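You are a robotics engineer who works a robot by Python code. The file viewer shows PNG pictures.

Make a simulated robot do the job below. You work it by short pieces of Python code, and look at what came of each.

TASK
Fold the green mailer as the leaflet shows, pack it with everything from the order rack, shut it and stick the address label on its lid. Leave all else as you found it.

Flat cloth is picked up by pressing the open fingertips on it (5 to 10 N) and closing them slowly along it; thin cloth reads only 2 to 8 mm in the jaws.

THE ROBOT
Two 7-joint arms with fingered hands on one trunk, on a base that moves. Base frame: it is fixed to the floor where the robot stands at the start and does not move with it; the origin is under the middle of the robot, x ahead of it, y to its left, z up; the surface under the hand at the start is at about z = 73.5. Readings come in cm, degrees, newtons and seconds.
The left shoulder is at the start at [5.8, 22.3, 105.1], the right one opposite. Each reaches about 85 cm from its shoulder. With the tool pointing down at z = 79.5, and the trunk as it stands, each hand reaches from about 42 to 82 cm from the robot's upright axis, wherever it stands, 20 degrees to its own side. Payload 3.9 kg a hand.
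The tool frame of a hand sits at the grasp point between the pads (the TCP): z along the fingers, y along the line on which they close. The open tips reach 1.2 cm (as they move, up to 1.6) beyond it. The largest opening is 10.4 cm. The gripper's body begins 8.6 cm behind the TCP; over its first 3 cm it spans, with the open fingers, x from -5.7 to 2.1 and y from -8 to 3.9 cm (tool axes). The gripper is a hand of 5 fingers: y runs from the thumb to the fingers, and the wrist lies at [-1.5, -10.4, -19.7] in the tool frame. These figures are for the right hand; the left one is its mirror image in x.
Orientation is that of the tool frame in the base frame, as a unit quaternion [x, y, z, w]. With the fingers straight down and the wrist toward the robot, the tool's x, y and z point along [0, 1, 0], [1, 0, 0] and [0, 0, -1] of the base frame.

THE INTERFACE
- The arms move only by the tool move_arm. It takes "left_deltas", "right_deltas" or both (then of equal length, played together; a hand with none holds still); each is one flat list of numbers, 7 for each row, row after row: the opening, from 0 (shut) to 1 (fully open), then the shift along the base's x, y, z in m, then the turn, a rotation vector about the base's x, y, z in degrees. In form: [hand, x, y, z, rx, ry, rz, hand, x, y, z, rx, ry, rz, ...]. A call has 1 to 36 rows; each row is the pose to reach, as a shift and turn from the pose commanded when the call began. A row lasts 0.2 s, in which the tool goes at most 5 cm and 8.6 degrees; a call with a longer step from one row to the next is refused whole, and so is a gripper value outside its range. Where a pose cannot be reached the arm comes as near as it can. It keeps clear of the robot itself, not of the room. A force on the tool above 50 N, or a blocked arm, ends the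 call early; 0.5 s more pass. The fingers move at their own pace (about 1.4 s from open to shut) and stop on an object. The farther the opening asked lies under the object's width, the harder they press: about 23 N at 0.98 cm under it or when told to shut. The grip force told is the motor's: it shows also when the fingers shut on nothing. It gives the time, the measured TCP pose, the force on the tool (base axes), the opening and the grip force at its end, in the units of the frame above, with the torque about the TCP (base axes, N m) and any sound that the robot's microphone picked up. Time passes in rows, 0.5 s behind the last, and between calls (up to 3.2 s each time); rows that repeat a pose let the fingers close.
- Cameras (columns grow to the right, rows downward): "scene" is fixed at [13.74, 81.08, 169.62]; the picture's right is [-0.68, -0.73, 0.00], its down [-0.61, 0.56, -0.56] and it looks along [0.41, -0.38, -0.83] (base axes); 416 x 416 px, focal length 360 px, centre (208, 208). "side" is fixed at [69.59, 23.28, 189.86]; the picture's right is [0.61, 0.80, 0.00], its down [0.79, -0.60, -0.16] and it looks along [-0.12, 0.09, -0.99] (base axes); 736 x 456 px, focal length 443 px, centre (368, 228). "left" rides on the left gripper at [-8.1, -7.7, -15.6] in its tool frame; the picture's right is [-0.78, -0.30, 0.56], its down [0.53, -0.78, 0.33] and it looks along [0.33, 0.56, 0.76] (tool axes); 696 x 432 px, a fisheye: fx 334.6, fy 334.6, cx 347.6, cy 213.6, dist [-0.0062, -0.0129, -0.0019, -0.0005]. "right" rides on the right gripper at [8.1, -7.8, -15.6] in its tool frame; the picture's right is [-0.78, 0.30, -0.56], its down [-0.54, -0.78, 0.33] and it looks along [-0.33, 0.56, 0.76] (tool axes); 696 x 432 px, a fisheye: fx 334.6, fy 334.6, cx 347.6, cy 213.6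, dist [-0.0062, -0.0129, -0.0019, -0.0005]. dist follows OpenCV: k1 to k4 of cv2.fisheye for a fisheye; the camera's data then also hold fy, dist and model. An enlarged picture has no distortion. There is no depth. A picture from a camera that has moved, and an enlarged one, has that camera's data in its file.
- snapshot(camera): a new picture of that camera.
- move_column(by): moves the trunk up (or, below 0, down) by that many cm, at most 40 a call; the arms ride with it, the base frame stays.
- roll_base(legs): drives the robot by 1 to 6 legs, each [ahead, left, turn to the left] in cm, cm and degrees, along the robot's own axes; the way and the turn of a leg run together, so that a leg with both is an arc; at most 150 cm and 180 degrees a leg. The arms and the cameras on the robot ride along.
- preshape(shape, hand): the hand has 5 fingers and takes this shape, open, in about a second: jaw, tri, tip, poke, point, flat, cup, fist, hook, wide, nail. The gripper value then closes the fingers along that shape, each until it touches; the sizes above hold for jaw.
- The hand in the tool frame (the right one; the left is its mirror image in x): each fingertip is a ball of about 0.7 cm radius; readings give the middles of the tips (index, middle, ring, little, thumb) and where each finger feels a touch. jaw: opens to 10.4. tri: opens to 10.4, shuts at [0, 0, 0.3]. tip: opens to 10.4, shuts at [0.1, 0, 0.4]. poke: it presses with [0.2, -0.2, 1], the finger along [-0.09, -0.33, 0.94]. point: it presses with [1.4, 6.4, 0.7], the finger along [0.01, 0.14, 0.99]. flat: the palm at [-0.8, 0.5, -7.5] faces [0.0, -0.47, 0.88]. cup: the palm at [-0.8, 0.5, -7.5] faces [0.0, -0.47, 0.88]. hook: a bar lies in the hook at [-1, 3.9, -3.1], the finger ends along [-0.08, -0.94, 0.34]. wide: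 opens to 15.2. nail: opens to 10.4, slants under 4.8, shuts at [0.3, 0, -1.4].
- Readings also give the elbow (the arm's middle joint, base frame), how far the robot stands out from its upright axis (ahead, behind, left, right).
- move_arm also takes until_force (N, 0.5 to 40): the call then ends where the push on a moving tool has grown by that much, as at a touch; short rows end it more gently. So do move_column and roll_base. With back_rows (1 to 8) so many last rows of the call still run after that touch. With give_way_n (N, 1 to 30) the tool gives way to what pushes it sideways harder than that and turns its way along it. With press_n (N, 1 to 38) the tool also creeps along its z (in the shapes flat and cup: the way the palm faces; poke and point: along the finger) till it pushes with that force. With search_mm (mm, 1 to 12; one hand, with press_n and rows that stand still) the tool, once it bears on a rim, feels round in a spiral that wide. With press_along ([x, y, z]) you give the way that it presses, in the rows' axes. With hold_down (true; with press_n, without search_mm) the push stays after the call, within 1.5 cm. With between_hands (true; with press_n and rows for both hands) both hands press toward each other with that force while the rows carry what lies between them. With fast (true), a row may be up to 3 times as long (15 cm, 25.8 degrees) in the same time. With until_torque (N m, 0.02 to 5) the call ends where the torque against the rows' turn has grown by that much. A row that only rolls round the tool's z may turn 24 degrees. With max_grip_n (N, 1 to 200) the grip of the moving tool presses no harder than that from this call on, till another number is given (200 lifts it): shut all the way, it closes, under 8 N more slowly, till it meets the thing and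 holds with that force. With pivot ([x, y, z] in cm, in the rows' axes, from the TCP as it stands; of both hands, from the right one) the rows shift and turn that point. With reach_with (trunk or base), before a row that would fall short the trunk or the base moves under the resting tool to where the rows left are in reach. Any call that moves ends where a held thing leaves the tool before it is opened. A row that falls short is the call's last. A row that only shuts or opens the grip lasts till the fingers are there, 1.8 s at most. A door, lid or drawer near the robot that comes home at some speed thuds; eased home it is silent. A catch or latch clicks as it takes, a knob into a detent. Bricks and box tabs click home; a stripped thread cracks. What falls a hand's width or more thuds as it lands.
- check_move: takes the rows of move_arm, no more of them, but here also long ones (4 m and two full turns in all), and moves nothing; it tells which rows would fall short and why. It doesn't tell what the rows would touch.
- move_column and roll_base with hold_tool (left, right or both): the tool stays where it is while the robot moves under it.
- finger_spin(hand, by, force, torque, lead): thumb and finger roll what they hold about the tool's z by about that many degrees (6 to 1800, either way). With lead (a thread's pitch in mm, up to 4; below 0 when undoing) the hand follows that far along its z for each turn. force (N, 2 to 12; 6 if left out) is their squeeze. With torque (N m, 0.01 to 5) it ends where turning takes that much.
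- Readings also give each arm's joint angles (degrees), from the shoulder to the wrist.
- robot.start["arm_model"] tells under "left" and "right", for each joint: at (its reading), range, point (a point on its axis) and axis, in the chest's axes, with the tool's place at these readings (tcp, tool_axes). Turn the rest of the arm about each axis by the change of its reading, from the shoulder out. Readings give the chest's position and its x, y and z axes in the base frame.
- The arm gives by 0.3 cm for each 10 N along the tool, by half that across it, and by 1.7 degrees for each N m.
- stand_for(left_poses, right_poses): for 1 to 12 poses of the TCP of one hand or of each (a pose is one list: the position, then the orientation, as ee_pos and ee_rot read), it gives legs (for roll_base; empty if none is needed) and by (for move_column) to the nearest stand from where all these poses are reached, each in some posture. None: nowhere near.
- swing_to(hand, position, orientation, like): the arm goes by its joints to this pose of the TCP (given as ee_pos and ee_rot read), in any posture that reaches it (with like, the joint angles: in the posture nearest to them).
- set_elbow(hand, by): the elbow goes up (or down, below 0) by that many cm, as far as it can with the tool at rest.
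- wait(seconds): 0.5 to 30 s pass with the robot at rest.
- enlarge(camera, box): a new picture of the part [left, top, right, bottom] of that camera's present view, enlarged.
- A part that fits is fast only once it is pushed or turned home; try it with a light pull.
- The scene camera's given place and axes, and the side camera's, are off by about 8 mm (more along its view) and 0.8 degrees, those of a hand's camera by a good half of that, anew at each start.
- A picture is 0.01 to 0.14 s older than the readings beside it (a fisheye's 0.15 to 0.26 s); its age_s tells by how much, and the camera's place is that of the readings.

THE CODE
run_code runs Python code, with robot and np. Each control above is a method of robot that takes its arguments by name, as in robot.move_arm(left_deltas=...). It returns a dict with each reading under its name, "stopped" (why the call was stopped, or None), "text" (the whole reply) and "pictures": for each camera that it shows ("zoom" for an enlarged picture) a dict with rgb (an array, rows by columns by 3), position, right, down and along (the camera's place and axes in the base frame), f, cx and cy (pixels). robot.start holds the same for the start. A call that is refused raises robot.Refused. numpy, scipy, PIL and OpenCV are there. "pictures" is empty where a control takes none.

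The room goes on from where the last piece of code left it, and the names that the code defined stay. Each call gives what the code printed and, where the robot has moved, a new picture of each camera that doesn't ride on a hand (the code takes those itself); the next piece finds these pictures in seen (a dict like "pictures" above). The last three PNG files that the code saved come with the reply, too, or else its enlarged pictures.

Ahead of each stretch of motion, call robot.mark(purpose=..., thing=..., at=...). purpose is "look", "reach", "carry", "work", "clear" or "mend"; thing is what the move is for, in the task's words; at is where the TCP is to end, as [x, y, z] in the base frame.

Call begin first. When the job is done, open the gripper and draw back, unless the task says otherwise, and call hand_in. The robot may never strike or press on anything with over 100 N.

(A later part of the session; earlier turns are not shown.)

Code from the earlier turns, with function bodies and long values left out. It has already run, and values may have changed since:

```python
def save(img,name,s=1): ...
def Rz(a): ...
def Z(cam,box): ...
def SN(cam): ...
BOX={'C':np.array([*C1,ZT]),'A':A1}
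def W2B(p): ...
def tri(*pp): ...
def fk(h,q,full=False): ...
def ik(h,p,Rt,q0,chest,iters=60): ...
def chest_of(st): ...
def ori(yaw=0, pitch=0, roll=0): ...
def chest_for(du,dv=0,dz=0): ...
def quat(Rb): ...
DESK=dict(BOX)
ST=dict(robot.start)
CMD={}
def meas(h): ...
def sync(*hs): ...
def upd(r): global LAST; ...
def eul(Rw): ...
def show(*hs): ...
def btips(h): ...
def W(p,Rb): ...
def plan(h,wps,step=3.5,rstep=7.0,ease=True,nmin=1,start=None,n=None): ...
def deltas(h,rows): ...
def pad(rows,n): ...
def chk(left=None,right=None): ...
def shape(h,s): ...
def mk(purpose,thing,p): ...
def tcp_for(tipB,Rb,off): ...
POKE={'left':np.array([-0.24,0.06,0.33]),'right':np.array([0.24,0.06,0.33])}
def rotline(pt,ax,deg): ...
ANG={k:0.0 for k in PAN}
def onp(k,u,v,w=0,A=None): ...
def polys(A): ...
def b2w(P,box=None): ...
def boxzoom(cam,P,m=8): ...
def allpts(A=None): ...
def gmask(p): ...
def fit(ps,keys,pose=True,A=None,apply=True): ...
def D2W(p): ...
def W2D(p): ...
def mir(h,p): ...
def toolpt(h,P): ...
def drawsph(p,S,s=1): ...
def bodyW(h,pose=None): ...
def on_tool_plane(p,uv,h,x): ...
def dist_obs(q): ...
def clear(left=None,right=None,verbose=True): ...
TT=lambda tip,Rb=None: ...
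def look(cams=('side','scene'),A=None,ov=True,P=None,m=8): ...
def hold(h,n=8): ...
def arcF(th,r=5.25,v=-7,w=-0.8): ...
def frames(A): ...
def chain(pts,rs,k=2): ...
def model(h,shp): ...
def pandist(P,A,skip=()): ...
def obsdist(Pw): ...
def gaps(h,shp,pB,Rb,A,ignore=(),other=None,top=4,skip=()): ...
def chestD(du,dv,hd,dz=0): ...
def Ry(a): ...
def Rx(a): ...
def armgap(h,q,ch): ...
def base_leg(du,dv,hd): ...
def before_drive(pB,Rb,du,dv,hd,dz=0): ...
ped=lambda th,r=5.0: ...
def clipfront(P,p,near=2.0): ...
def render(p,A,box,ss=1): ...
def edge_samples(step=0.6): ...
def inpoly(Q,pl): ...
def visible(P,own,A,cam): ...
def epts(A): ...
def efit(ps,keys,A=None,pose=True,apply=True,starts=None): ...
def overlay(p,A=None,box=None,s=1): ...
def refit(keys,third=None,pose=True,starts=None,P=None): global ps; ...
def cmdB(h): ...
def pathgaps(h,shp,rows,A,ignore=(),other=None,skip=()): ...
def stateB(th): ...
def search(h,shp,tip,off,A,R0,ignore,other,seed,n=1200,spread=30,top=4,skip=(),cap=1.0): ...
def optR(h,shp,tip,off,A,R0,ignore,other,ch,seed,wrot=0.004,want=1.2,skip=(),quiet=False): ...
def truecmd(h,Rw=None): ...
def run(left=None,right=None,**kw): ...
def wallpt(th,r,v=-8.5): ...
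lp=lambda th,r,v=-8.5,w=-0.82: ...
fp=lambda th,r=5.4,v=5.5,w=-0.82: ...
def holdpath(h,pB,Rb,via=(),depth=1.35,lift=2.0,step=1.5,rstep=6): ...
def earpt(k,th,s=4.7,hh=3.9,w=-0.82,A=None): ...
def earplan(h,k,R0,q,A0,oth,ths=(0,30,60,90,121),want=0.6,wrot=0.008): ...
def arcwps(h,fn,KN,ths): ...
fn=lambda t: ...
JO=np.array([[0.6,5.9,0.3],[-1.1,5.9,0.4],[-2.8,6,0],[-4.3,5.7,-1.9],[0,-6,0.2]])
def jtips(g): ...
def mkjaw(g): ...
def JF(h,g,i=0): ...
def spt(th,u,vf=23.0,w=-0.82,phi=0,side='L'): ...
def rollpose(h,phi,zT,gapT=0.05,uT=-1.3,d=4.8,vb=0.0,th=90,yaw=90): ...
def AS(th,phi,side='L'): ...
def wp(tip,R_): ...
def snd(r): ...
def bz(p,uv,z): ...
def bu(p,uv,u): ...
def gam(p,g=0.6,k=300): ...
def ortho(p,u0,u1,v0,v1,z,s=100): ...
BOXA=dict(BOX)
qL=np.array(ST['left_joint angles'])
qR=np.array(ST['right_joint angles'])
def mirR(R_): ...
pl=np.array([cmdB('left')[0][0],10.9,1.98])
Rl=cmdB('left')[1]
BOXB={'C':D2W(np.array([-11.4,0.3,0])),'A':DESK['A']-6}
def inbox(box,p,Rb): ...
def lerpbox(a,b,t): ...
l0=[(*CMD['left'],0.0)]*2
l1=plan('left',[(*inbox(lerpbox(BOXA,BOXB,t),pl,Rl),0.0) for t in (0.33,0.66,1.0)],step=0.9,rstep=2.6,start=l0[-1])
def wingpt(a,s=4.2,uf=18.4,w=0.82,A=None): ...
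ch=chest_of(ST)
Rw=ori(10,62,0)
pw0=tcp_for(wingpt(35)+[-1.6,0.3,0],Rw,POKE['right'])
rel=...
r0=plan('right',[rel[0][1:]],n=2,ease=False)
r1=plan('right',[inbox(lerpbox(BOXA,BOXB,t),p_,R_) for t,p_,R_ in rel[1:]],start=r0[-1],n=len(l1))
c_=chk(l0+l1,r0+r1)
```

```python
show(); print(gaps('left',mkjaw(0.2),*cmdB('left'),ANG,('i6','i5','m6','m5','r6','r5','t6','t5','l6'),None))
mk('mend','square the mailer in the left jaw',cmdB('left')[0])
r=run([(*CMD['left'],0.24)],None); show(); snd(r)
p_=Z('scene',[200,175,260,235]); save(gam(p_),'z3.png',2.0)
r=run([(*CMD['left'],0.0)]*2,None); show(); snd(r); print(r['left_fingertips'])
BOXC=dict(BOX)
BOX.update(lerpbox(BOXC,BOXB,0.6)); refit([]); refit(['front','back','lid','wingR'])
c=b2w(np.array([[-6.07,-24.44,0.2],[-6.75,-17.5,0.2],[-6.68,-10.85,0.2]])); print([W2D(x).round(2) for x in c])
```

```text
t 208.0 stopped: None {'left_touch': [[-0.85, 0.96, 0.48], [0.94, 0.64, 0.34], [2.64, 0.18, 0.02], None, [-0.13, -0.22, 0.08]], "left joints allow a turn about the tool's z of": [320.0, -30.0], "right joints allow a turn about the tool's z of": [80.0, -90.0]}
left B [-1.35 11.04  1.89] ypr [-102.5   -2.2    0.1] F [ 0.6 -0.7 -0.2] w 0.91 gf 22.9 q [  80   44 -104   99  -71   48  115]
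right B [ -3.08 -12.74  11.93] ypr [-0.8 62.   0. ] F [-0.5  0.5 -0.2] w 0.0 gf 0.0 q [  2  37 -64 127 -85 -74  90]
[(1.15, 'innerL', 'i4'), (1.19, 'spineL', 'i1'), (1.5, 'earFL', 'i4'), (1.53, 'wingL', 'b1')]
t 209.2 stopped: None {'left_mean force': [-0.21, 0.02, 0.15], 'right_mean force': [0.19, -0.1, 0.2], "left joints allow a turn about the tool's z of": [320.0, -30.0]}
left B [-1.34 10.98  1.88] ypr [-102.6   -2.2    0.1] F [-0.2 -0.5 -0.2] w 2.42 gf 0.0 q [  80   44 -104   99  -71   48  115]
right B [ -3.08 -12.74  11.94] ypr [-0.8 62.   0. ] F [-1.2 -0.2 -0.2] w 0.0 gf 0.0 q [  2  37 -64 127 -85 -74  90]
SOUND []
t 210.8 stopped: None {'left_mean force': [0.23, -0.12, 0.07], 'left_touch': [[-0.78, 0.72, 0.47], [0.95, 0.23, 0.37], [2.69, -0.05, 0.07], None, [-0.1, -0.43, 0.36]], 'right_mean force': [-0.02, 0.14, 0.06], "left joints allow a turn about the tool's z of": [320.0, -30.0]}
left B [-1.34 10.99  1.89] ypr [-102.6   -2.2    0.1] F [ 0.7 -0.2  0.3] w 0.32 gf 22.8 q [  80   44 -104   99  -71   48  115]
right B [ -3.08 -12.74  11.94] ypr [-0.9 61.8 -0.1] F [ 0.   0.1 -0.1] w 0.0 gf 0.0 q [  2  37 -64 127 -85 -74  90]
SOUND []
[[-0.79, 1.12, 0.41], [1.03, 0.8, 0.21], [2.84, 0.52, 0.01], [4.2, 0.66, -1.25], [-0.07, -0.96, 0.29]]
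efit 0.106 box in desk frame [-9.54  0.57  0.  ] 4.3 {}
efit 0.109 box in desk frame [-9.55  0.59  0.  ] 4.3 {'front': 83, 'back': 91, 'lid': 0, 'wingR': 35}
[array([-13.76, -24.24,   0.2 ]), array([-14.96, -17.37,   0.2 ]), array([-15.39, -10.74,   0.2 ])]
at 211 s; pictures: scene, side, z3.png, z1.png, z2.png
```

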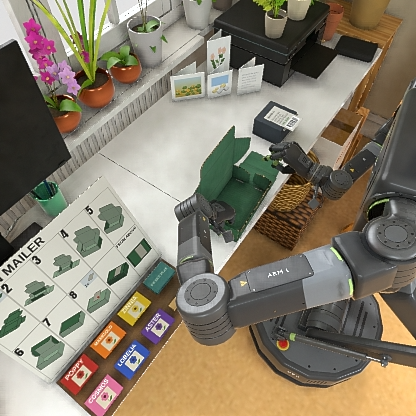

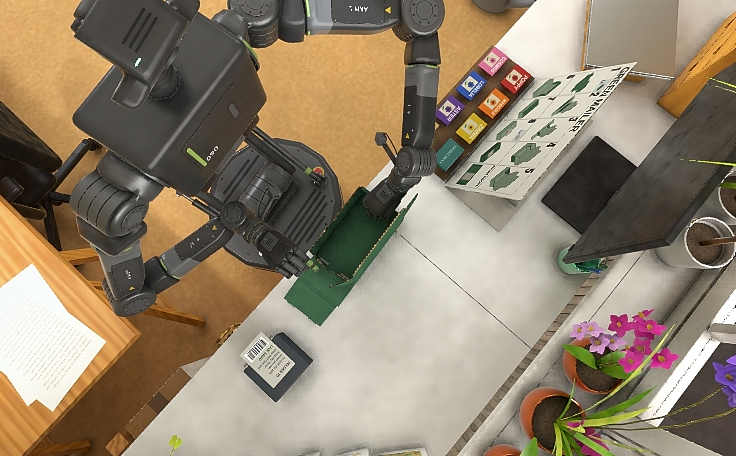

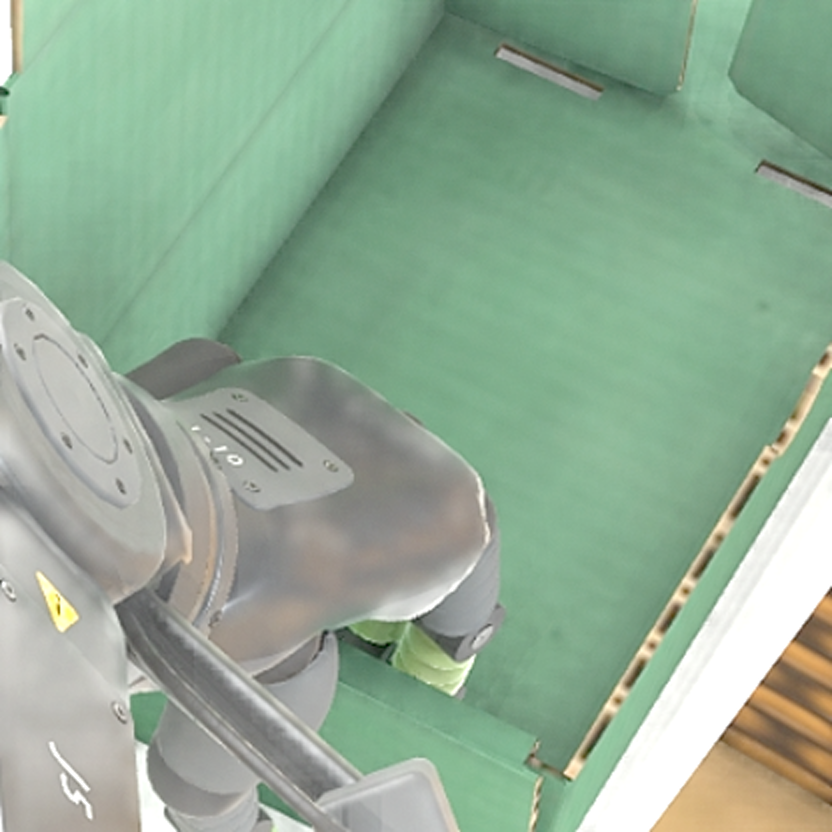

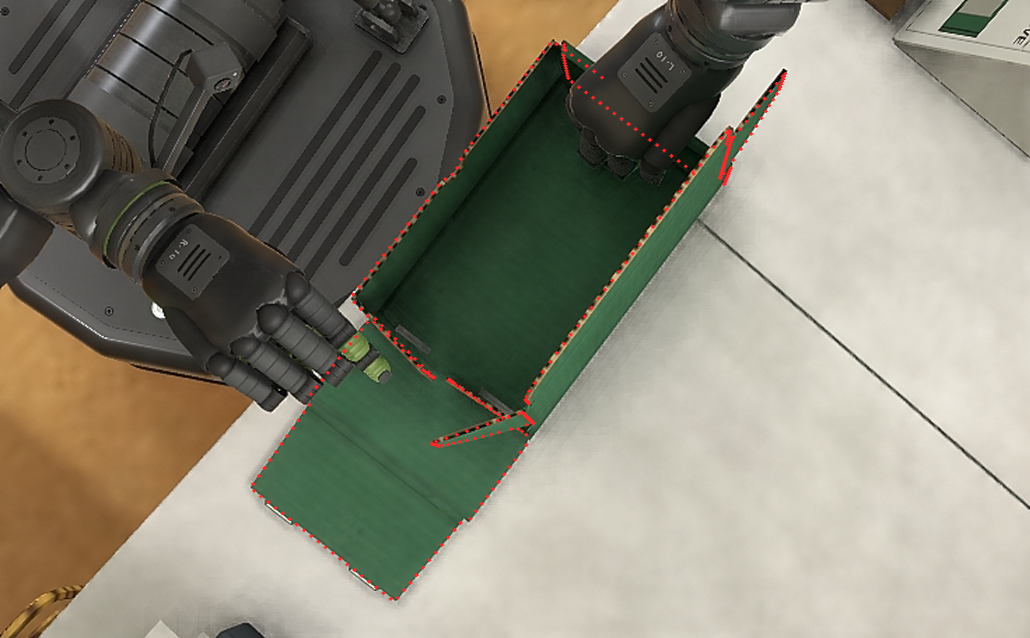

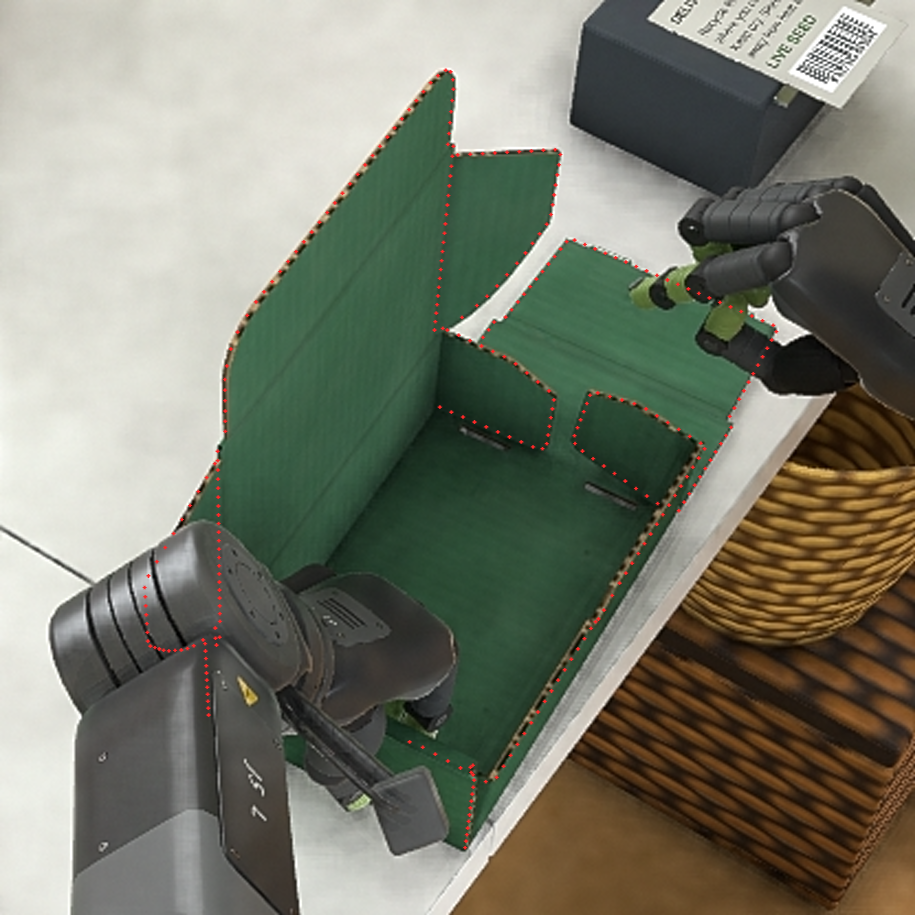

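```python
BOXA=dict(BOX); pl,Rl=cmdB('left')
BOXB={'C':D2W(np.array([-13.1,0.6,0])),'A':DESK['A']-3.0}
l1=plan('left',[(*inbox(lerpbox(BOXA,BOXB,t),pl,Rl),0.0) for t in (0.5,1.0)],step=0.55,rstep=1.5); print(len(l1))
r1=plan('right',[inbox(BOXB,pw0+[-0.6,0,0],Rw)],n=len(l1))
clear(l1,r1); c_=chk(l1,r1)
if 'every row' in c_:
    mk('carry','slide the mailer so its right panel overhangs the desk edge',W2B(l1[-1][0]))
    r=run(l1,r1); BOX.update(lerpbox(BOXA,BOXB,0.85)); 
    refit([]); refit(['front','back','lid','wingR']); show(); snd(r)
    c=b2w(np.array([[-6.07,-24.44,0.2],[-6.75,-17.5,0.2],[-6.68,-10.85,0.2]])); print([W2D(x).round(2) for x in c])
```

```text
7
left end q [  77.   45. -100.  101.  -72.   54.  110.] elbow D [-29.  42.  32.] ikerr 0.0
right end q [ -1.  37. -64. 128. -88. -71.  91.] elbow D [-42. -46.  13.] ikerr 0.0
near: {} arms (19.6, 0, 5, 8)
check: every row is in reach
left fingertips at the last pose, as now bent (base frame): [[47.6, 39.1, 75.0], [49.5, 39.2, 75.1], [51.2, 39.4, 75.4], [52.6, 39.2, 76.6], [48.4, 41.0, 75.2]]
right fingertips at the last pose, as now bent (base frame): [[54.2, 17.4, 85.3], [50.1, 14.9, 87.2], [49.8, 13.1, 87.4], [49.6, 11.7, 87.5], [50.2, 16.5, 87.0]]
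efit 0.114 box in desk frame [-11.71   0.64   0.  ] 3.5 {}
efit 0.111 box in desk frame [-11.68   0.63   0.  ] 3.4 {'front': 85, 'back': 91, 'lid': -1, 'wingR': 35}
t 212.5 stopped: None {'left_touch': [[-0.17, 0.65, 0.38], [0.85, 0.41, 0.28], [2.54, -0.14, -0.06], None, [0.09, -0.37, 0.26]], "left joints allow a turn about the tool's z of": [260.0, -40.0], "right joints allow a turn about the tool's z of": [70.0, -80.0]}
left B [-1.44 10.9   1.88] ypr [-108.4   -2.4   -0.2] F [-0.3  0.6  0.1] w 0.32 gf 22.6 q [  81   44 -105  101  -70   51  109]
right B [ -1.82 -12.6   12.01] ypr [ 3.5 61.8 -0. ] F [ 0.7 -1.  -0.2] w 0.0 gf 0.1 q [  1  38 -66 128 -87 -73  91]
SOUND []
[array([-16.28, -24.13,   0.2 ]), array([-17.37, -17.24,   0.2 ]), array([-17.7, -10.6,   0.2])]
at 213 s; pictures: scene, side, z1.png, z2.png
```

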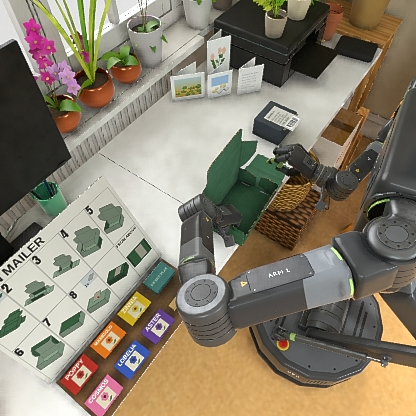

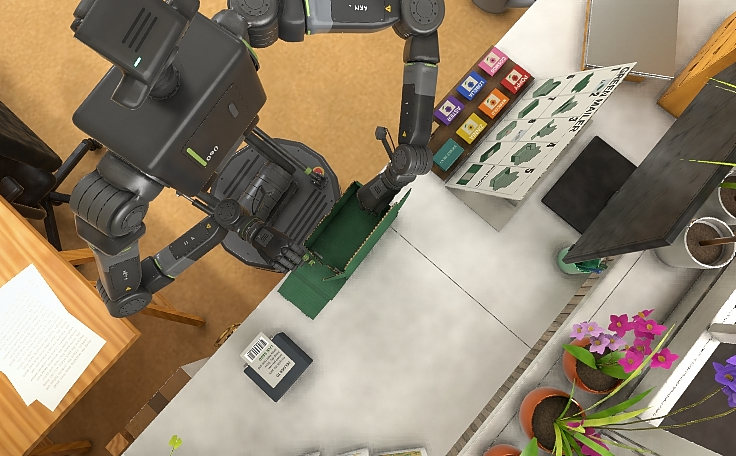

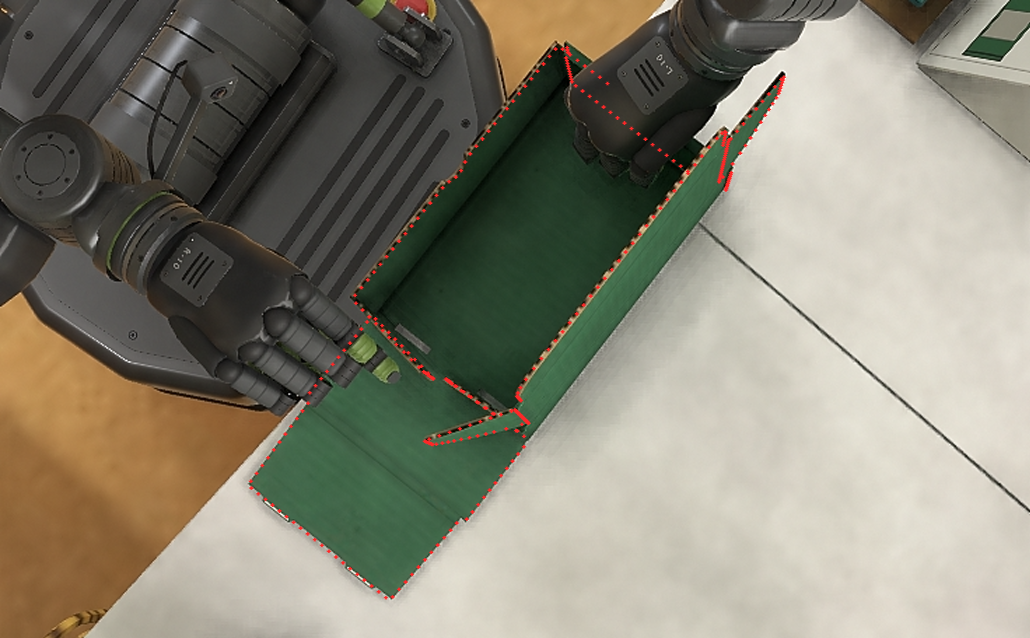

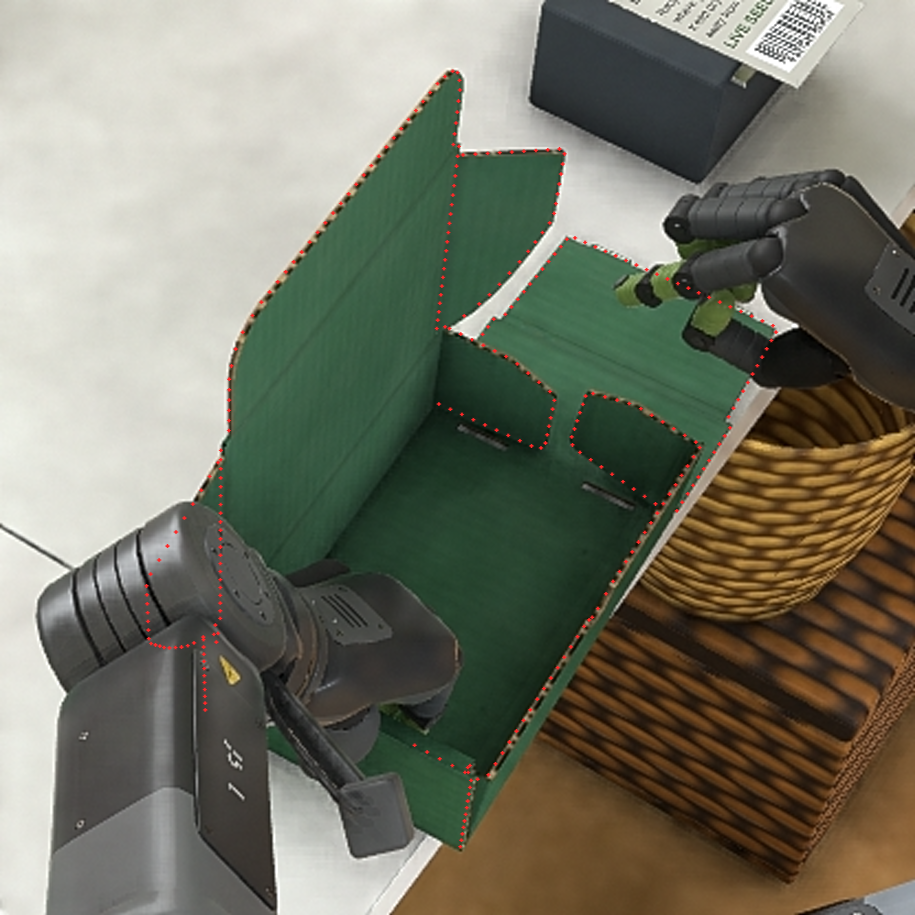

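```python
ANG.update(front=84)
JO[:]=np.array([[0.55,5.7,0.35],[-1.08,5.7,0.4],[-2.8,5.7,0.05],[-4.35,5.5,-1.7],[0,-5.9,0.2]])
for vv in (8.0,8.6,9.0):
    for pt in (-3,-6):
        print(vv,pt,gaps('left',mkjaw(1.0),np.array([-1.0,vv,1.2]),ori(-86,pt,0),ANG,('i6','i5','m6','m5','r6','r5'),None,4))
Rlh=ori(-86,-5,0); tip=Rlh@JF('left',1.0,1); plh=np.array([-1.0,8.7,0.87-tip[2]]); print(plh,plh+tip)
pl,Rl=cmdB('left')
l1=plan('left',[(pl+[0,0,0.3],Rl,0.3),((-1.3,10.2,2.6),ori(-97,-3,0),0.6),(plh+[0,0,0.7],Rlh,1.0),(plh+[0,0,0.15],Rlh,1.0)],step=2.0,rstep=5)
for p_,R_,g_ in l1: print(round(g_,2),gaps('left',mkjaw(round(g_*0.8,2)),W2B(p_),Rz(-BOX['A'])@R_,ANG,(),None,2))
```

```text
8.0 -3 [(0.61, 'desk', 't6'), (1.31, 'sideL', 't2'), (1.31, 'spineL', 't2'), (1.54, 'floor', 'i4')]
8.0 -6 [(0.92, 'desk', 't6'), (1.07, 'sideL', 't2'), (1.07, 'spineL', 't2'), (1.25, 'floor', 'i4')]
8.6 -3 [(0.61, 'desk', 't6'), (1.54, 'floor', 'i4'), (1.61, 'lid', 'b7'), (1.74, 'sideL', 't1')]
8.6 -6 [(0.92, 'desk', 't6'), (1.25, 'floor', 'i4'), (1.58, 'lid', 'b7'), (1.64, 'sideL', 't2')]
9.0 -3 [(0.61, 'desk', 't6'), (1.54, 'floor', 'i4'), (1.61, 'lid', 'b7'), (1.79, 'wingL', 'b4')]
9.0 -6 [(0.92, 'desk', 't6'), (1.25, 'floor', 'i4'), (1.58, 'lid', 'b7'), (1.75, 'wingL', 'b4')]
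[-1.          8.7         1.76526561] [0.47103617 3.14563666 0.87      ]
0.06 [(-0.7, 'innerL', 'i6'), (-0.55, 'earFL', 'i6')]
0.17 [(-0.47, 'innerL', 'i6'), (-0.12, 'earFL', 'i6')]
0.29 [(0.0, 'innerL', 'i6'), (0.35, 'earFL', 'i6')]
0.4 [(0.65, 'innerL', 'i6'), (1.0, 'earFL', 'i6')]
0.51 [(1.12, 'floor', 'm6'), (1.32, 'desk', 'm6')]
0.63 [(1.13, 'floor', 'm6'), (1.33, 'desk', 'm6')]
0.75 [(1.05, 'floor', 'm6'), (1.25, 'desk', 'm6')]
0.87 [(0.93, 'floor', 'm6'), (1.13, 'desk', 'm6')]
0.98 [(0.78, 'floor', 'm6'), (0.98, 'desk', 'm6')]
1.0 [(0.21, 'floor', 'm6'), (0.41, 'desk', 'm6')]
at 213 s; pictures: none, as the robot has not moved
```

```python
plh=np.array([-1.0,8.4,1.77])
l1=plan('left',[(pl+[0,0,0.3],Rl,0.3),((-1.3,10.2,2.6),ori(-97,-3,0),0.6),(plh+[0,0,0.7],Rlh,1.0),(plh+[0,0,0.3],Rlh,1.0)],step=2.0,rstep=5)
l1=l1+[l1[-1]]
l2=plan('left',[(plh+[0,0,-1.3],Rlh,1.0)],step=0.45,start=l1[-1],ease=False)
pw0=tcp_for(wingpt(35)+[-0.7,0.1,0],Rw,POKE['right'])
r1=plan('right',[(pw0,Rw)],n=len(l1)+len(l2))
if 'every row' in chk(l1+l2,r1):
    mk('reach','hold the mailer floor down',plh)
    r=run(l1+l2,r1); show(); snd(r); print(btips('left').round(2),r['left_fingertips'])
    refit(['front','back','lid','wingR']); save(SN('right')['rgb'],'z3.png',1.4)
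```

```text
check: every row is in reach
left fingertips at the last pose, as now bent (base frame): [[49.9, 36.7, 73.4], [51.0, 37.3, 73.6], [52.3, 38.3, 73.9], [53.9, 38.4, 75.1], [49.3, 38.5, 73.7]]
right fingertips at the last pose, as now bent (base frame): [[58.4, 18.3, 85.3], [54.7, 15.4, 87.2], [54.6, 13.6, 87.3], [54.5, 12.1, 87.5], [54.5, 17.0, 86.9]]
t 216.6 stopped: None {'left_touch': [[-0.6, 5.79, 0.79], [0.83, 7.59, 0.78], None, None, None], "left joints allow a turn about the tool's z of": [340.0, -10.0], "right joints allow a turn about the tool's z of": [110.0, -280.0]}
left B [-0.73  7.94  1.52] ypr [-85.4  -2.4   1.1] F [-0.   2.4 17.5] w 9.87 gf 0.1 q [  83   44 -111  108  -88   34  145]
right B [  2.45 -12.87  11.84] ypr [ 9.7 62.  -0.2] F [ 0.5 -0.1  0.4] w 0.0 gf 0.0 q [  8  43 -64 126 -80 -65  97]
SOUND []
[[-0.86  2.18  1.07]
 [ 0.97  0.89  1.18]
 [ 2.48  2.17  1.31]
 [ 3.81  2.87  3.11]
 [-1.21 13.95  1.57]] [[-0.6, 5.75, 0.2], [1.12, 7.18, 0.06], [2.73, 6.02, 0.01], [4.15, 5.36, -1.73], [0.01, -6.02, 0.2]]
efit 0.128 box in desk frame [-11.14  -1.63   0.  ] 4.3 {'front': 85, 'back': 90, 'lid': 1, 'wingR': 72}
at 217 s; pictures: scene, side, z1.png, z2.png, z3.png
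```

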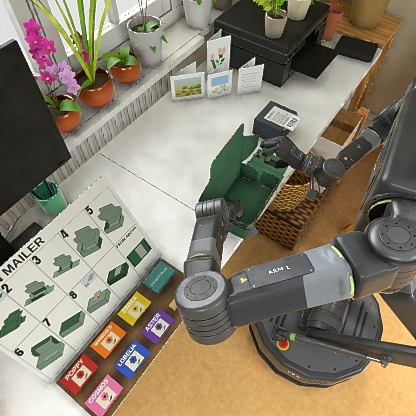

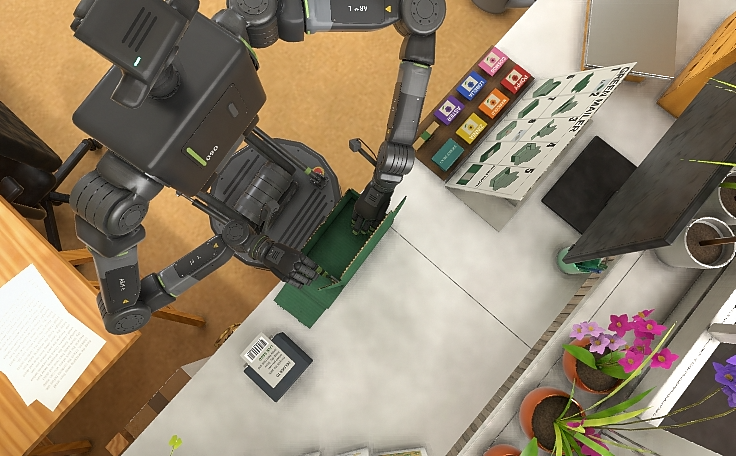

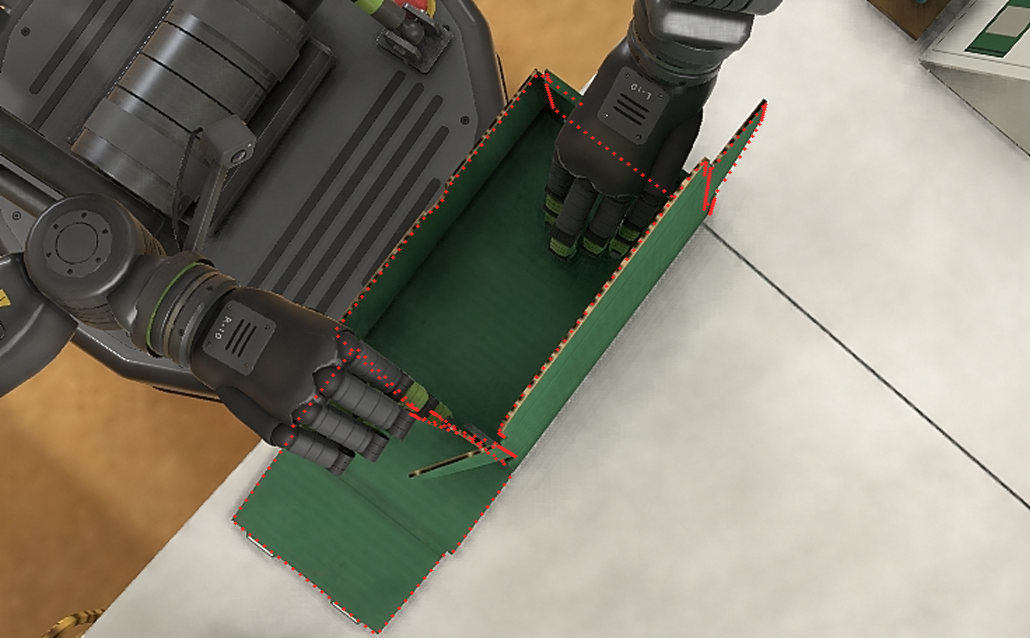

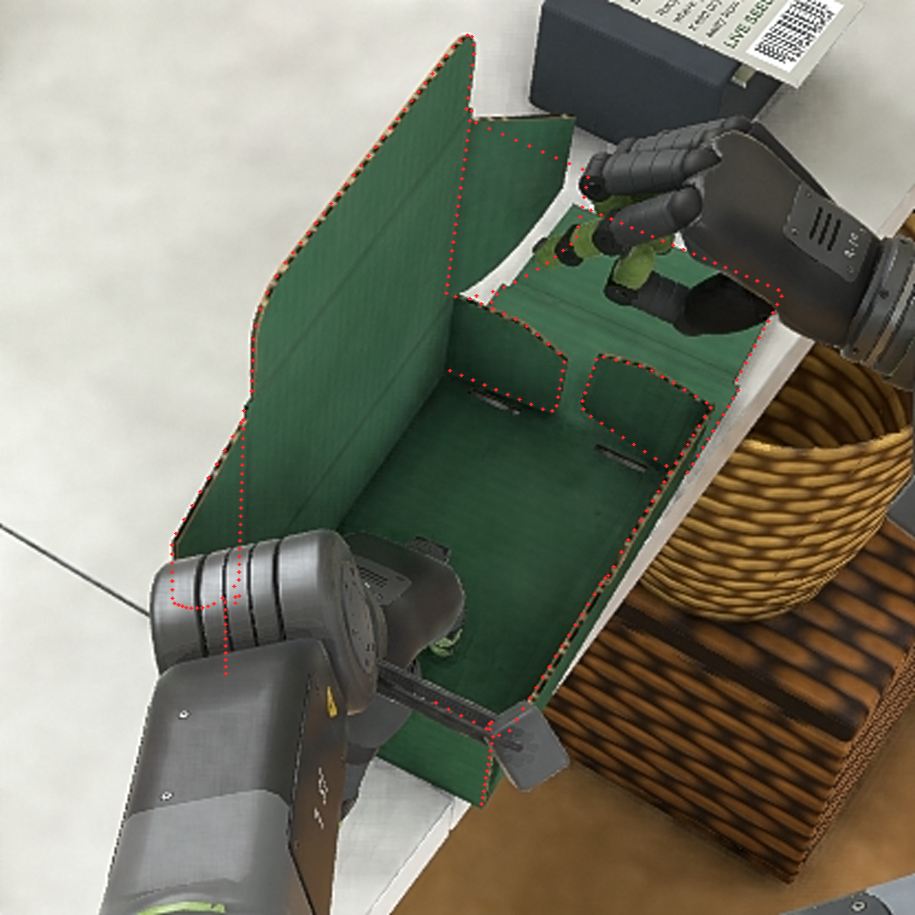

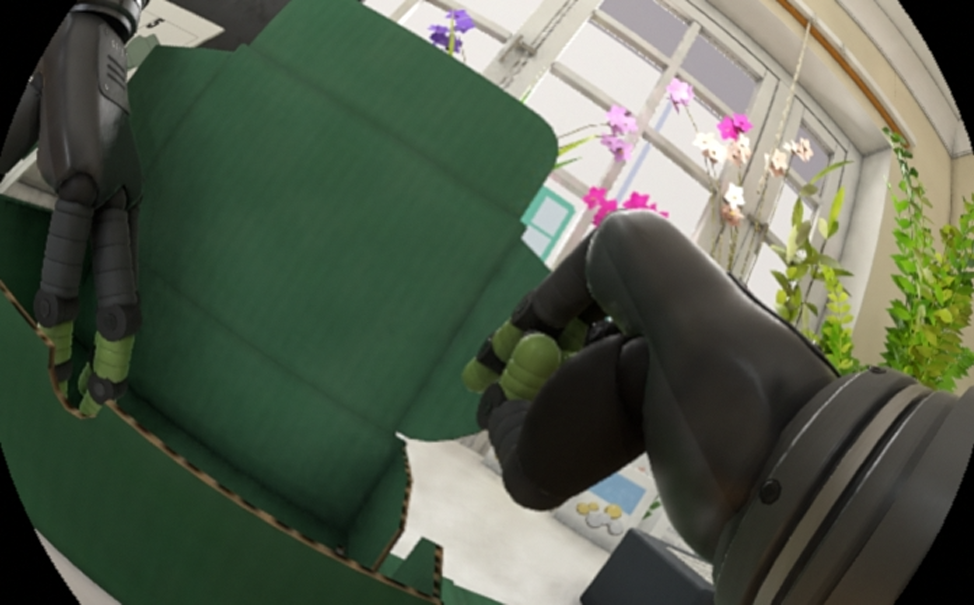

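```python
ANG.update(wingR=35,lid=0,back=90.5); refit(['wingR']); show()
wps=[wingpt(35)+[-0.5,0,0],wingpt(28,A=dict(ANG,back=88,lid=-2)),wingpt(12,A=dict(ANG,back=85,lid=-4)),wingpt(-4,A=dict(ANG,back=84,lid=-5))]
print(np.round(wps,1))
a=plan('right',[(tcp_for(t,Rw,POKE['right']),Rw) for t in wps],step=0.8); print(len(a)); clear(None,a)
if 'every row' in chk(None,a):
    mk('mend','flatten the right lid wing',W2B(a[-1][0]))
    r=run(None,a); show(); snd(r); print(btips('right')[0].round(1))
    ANG.update(wingR=0,back=84,lid=-6); refit(['back','lid','wingR'],starts=[{},dict(wingR=15,lid=-14),dict(wingR=8,lid=-10)])
```

```text
efit 0.124 box in desk frame [-11.16  -1.65   0.  ] 4.4 {'wingR': 37}
t 216.6 stopped: None {'left_touch': [[-0.6, 5.79, 0.79], [0.83, 7.59, 0.78], None, None, None], "left joints allow a turn about the tool's z of": [340.0, -10.0], "right joints allow a turn about the tool's z of": [110.0, -280.0]}
left B [-0.93 10.27  1.52] ypr [-86.4  -2.4   1.1] F [ 0.   2.4 17.5] w 9.87 gf 0.1 q [  83   44 -111  108  -88   34  145]
right B [  1.88 -10.6   11.84] ypr [ 8.7 62.  -0.2] F [ 0.5 -0.1  0.4] w 0.0 gf 0.0 q [  8  43 -64 126 -80 -65  97]
[[  3.  -12.7  11.8]
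 [  4.6 -13.   12. ]
 [  6.4 -13.6  12. ]
 [  7.8 -13.9  11.8]]
11
left end q [  74.   45. -101.  106.  -92.   39.  144.] elbow D [-30.  42.  31.] ikerr 0.0
right end q [ 12.  48. -57. 121. -74. -57. 104.] elbow D [-35. -50.  17.] ikerr 0.0
near: {} arms (17.4, 10, 5, 8)
check: every row is in reach
right fingertips at the last pose, as now bent (base frame): [[64.9, 16.3, 85.3], [61.2, 13.3, 87.2], [61.1, 11.5, 87.3], [61.0, 10.0, 87.5], [61.0, 14.9, 86.9]]
t 219.5 stopped: None {'left_touch': [None, [0.59, 5.57, 1.21], None, None, None], 'right_touch': [[0.5, 0.87, 0.55], None, None, None, None], "right joints allow a turn about the tool's z of": [130.0, -280.0]}
left B [-0.89 10.19  1.61] ypr [-86.4  -2.2   1.2] F [-0.3  3.9 25.2] w 10.1 gf 0.0 q [  84   44 -111  108  -88   34  146]
right B [  7.51 -14.49  11.89] ypr [ 9.9 62.3 -0.2] F [-0.4 -2.1 -1.8] w 0.0 gf 0.1 q [ 12  49 -58 122 -74 -58 104]
SOUND []
[  7.8 -14.2  11.9]
efit 0.105 box in desk frame [-11.22  -0.84   0.  ] 5.1 {'back': 92, 'lid': -3, 'wingR': -16}
at 220 s; pictures: scene, side, z1.png, z2.png
```

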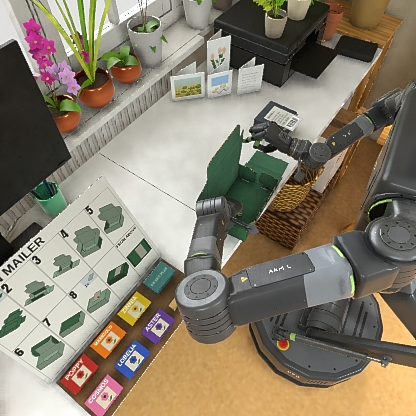

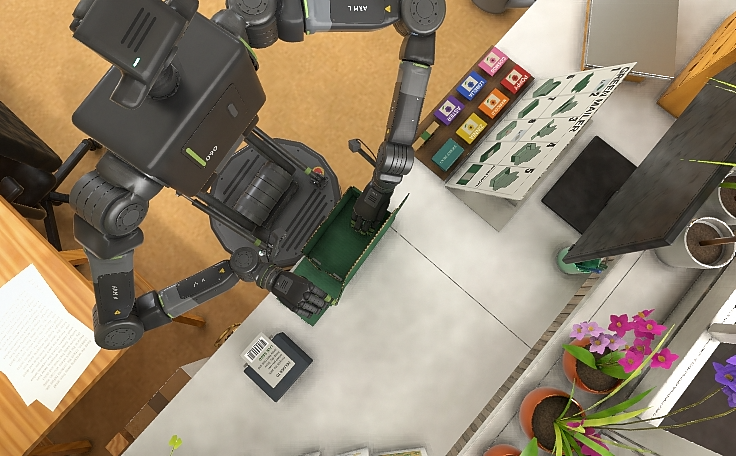

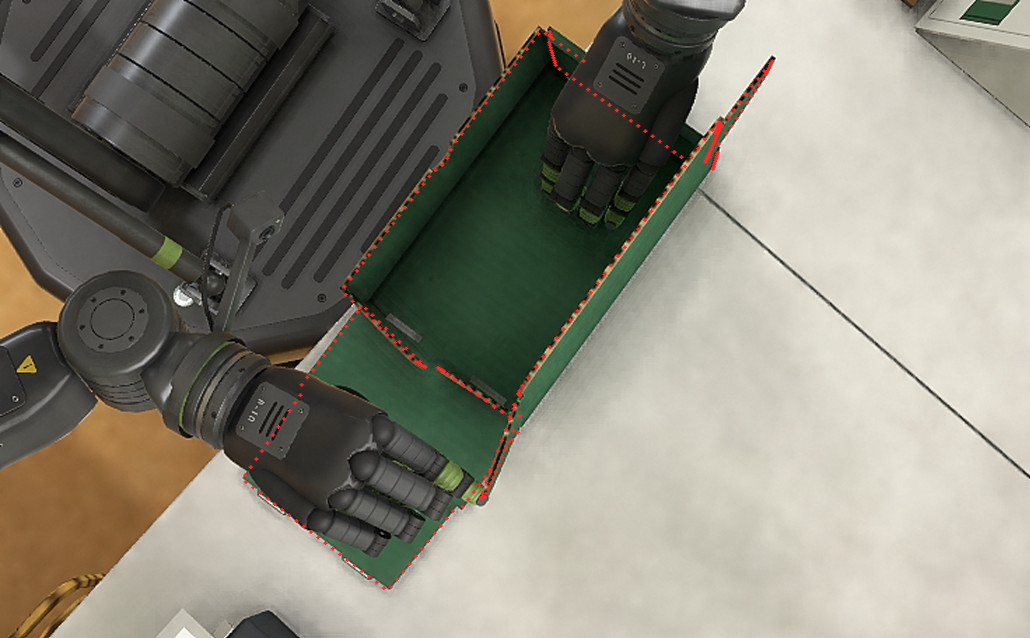

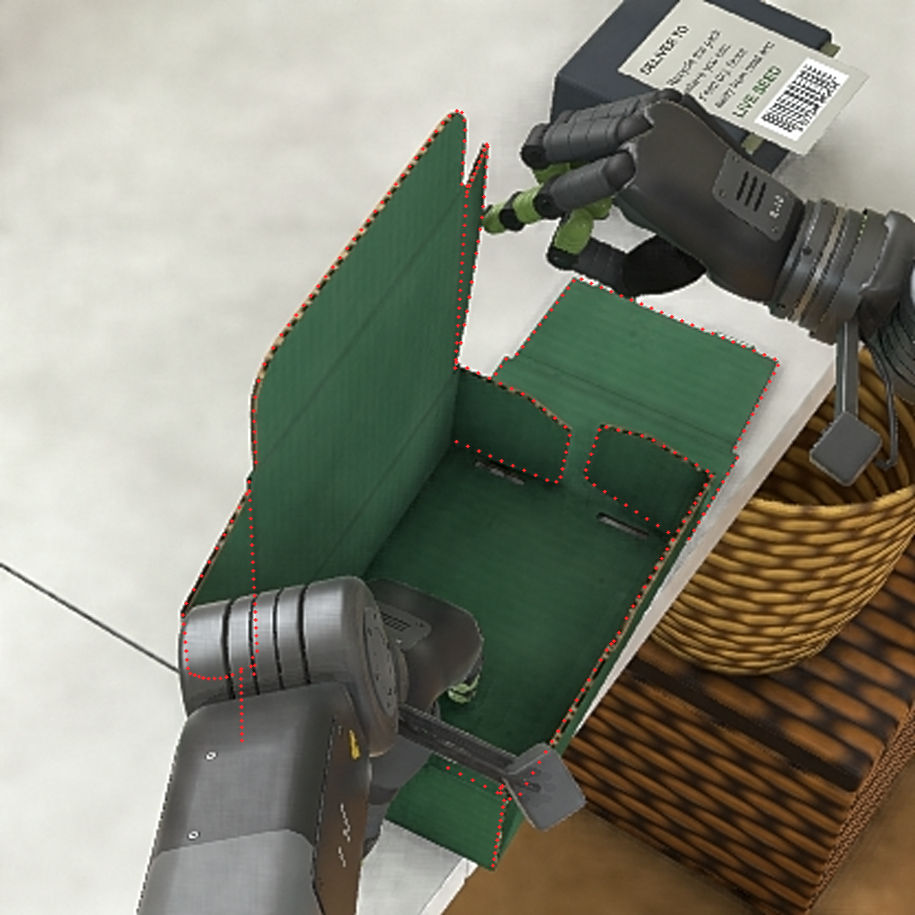

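```python
ANG.update(wingR=-6,lid=-1,back=91.5); show(); print(btips('left').round(1))
Rd=ori(25,42,0); t0=np.array([-1.5,-17.0,0.87]); pd=tcp_for(t0,Rd,POKE['right'])
pc,Rc=cmdB('right')
r1=plan('right',[(pc+[-1.6,0,-0.1],Rc),((2.0,-15.5,9.5),ori(15,56,0)),((-1,-16.8,4.0),ori(22,46,0)),(pd+[0,0,0.3],Rd)],step=2.0,rstep=6)
r2=plan('right',[(pd+[0,0,-0.85],Rd)],step=0.45,start=r1[-1],ease=False)
Pv=np.array([0.5,4.0,0]); 
r3=plan('right',[(Pv+Rz(-a_)@(pd-Pv)+[0,0,-0.85],Rz(-a_*0.5)@Rd) for a_ in (3.5,7,10.6)],step=0.6,start=r2[-1])
pl,Rl=cmdB('left')
l1=plan('left',[(pl+[0,0,0.65],Rl)],n=len(r1)+len(r2))
print(len(r1),len(r2),len(r3),pathgaps('right','poke',r1[2:-1],ANG)); clear(l1,r1+r2+r3)
if 'every row' in chk(l1,r1+r2+r3):
    mk('reach','right side panel of the mailer',pd)
    r=run(l1,r1+r2); show()
    if not r['stopped'] and 6<ST['right_wrist_force'][2]<20:
        mk('work','swing the mailer so its right panel overhangs the desk edge',W2B(r3[-1][0]))
        r=run(None,r3); show()
        BOX['C']=BOX['C']+Rz(BOX['A'])@(Pv-Rz(-9)@Pv); BOX['A']-=9
        refit([]); refit(['front','back','lid','wingR'])
        c=b2w(np.array([[-6.07,-24.44,0.2],[-6.75,-17.5,0.2],[-6.68,-10.85,0.2]])); print([W2D(x).round(2) for x in c]); show()
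```

```text
t 219.5 stopped: None {'left_touch': [None, [0.59, 5.57, 1.21], None, None, None], 'right_touch': [[0.5, 0.87, 0.55], None, None, None, None], "right joints allow a turn about the tool's z of": [130.0, -280.0]}
left B [-0.79  9.39  1.61] ypr [-87.   -2.2   1.2] F [-0.2  3.9 25.2] w 10.1 gf 0.0 q [  84   44 -111  108  -88   34  146]
right B [  7.33 -15.39  11.89] ypr [ 9.2 62.3 -0.2] F [-0.4 -2.1 -1.8] w 0.0 gf 0.1 q [ 12  49 -58 122 -74 -58 104]
[[-1.1  3.6  1.2]
 [ 0.4  4.2  1. ]
 [ 2.3  3.5  1.4]
 [ 3.8  4.   3.3]
 [-1.1 15.4  1.6]]
10 3 9 [(1.05, 'sideR', 'i6', 6), (1.16, 'spineR', 'i6', 6), (1.25, 'desk', 'i6', 6), (1.43, 'innerR', 'i6', 6), (2.52, 'wingR', 'i6', 0)]
left end q [ 69.  46. -94. 107. -94.  44. 144.] elbow D [-31.  42.  30.] ikerr 0.0
right end q [ -3.  58. -63. 123. -76. -51. 110.] elbow D [-40. -54.  21.] ikerr 0.0
near: {('right', 'desk'): (2.9, 12, 9)} arms (17.8, 0, 5, 8)
check: every row is in reach
left fingertips at the last pose, as now bent (base frame): [[51.0, 32.1, 73.8], [52.3, 33.1, 73.7], [54.2, 32.9, 74.1], [55.6, 33.8, 75.9], [47.8, 43.4, 74.9]]
right fingertips at the last pose, as now bent (base frame): [[52.8, 11.4, 73.5], [50.4, 8.3, 76.9], [50.8, 6.5, 77.3], [51.0, 5.1, 77.7], [49.9, 9.7, 76.5]]
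t 222.7 stopped: None {'left_touch': [None, [0.85, 6.55, 1.04], None, None, None], 'right_touch': [[0.19, 0.12, 0.68], None, None, None, None], "left joints allow a turn about the tool's z of": [340.0, -10.0], "right joints allow a turn about the tool's z of": [170.0, -100.0]}
left B [-0.99  9.46  1.63] ypr [-87.   -3.4   0.8] F [ 2.4 -5.  11. ] w 10.33 gf 0.1 q [  84   43 -111  108  -88   35  147]
right B [ -1.52 -17.36   0.83] ypr [25.  42.5  0.1] F [-2.2 -0.8 11.7] w 0.0 gf 0.1 q [  7  62 -66 120 -76 -44 118]
t 225.0 stopped: None {'left_touch': [None, [0.86, 5.86, 1.21], None, None, None], 'right_touch': [[0.22, -0.01, 0.68], None, None, None, None], "right joints allow a turn about the tool's z of": [160.0, -70.0]}
left B [-1.17  9.63  1.79] ypr [-87.5  -3.4   0.6] F [-3.5  3.7 15.3] w 10.22 gf 0.0 q [  84   43 -111  108  -88   36  146]
right B [ -5.05 -16.81   0.78] ypr [19.8 42.5  0. ] F [ 6.6 -0.2 10.2] w 0.0 gf 0.0 q [  1  60 -67 124 -76 -53 111]
efit 0.129 box in desk frame [-11.41  -1.53   0.  ] 3.0 {}
efit 0.111 box in desk frame [-11.48  -1.52   0.  ] 3.2 {'front': 85, 'back': 91, 'lid': -1, 'wingR': -3}
[array([-16.16, -26.26,   0.2 ]), array([-17.23, -19.37,   0.2 ]), array([-17.54, -12.73,   0.2 ])]
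t 225.0 stopped: None {'left_touch': [None, [0.86, 5.86, 1.21], None, None, None], 'right_touch': [[0.22, -0.01, 0.68], None, None, None, None], "right joints allow a turn about the tool's z of": [160.0, -70.0]}
left B [-1.17 10.25  1.79] ypr [-85.6  -3.4   0.6] F [-3.6  3.6 15.3] w 10.22 gf 0.0 q [  84   43 -111  108  -88   36  146]
right B [ -4.21 -16.3    0.78] ypr [21.6 42.5  0. ] F [ 6.6 -0.  10.2] w 0.0 gf 0.0 q [  1  60 -67 124 -76 -53 111]
at 225 s; pictures: scene, side, z1.png, z2.png
```

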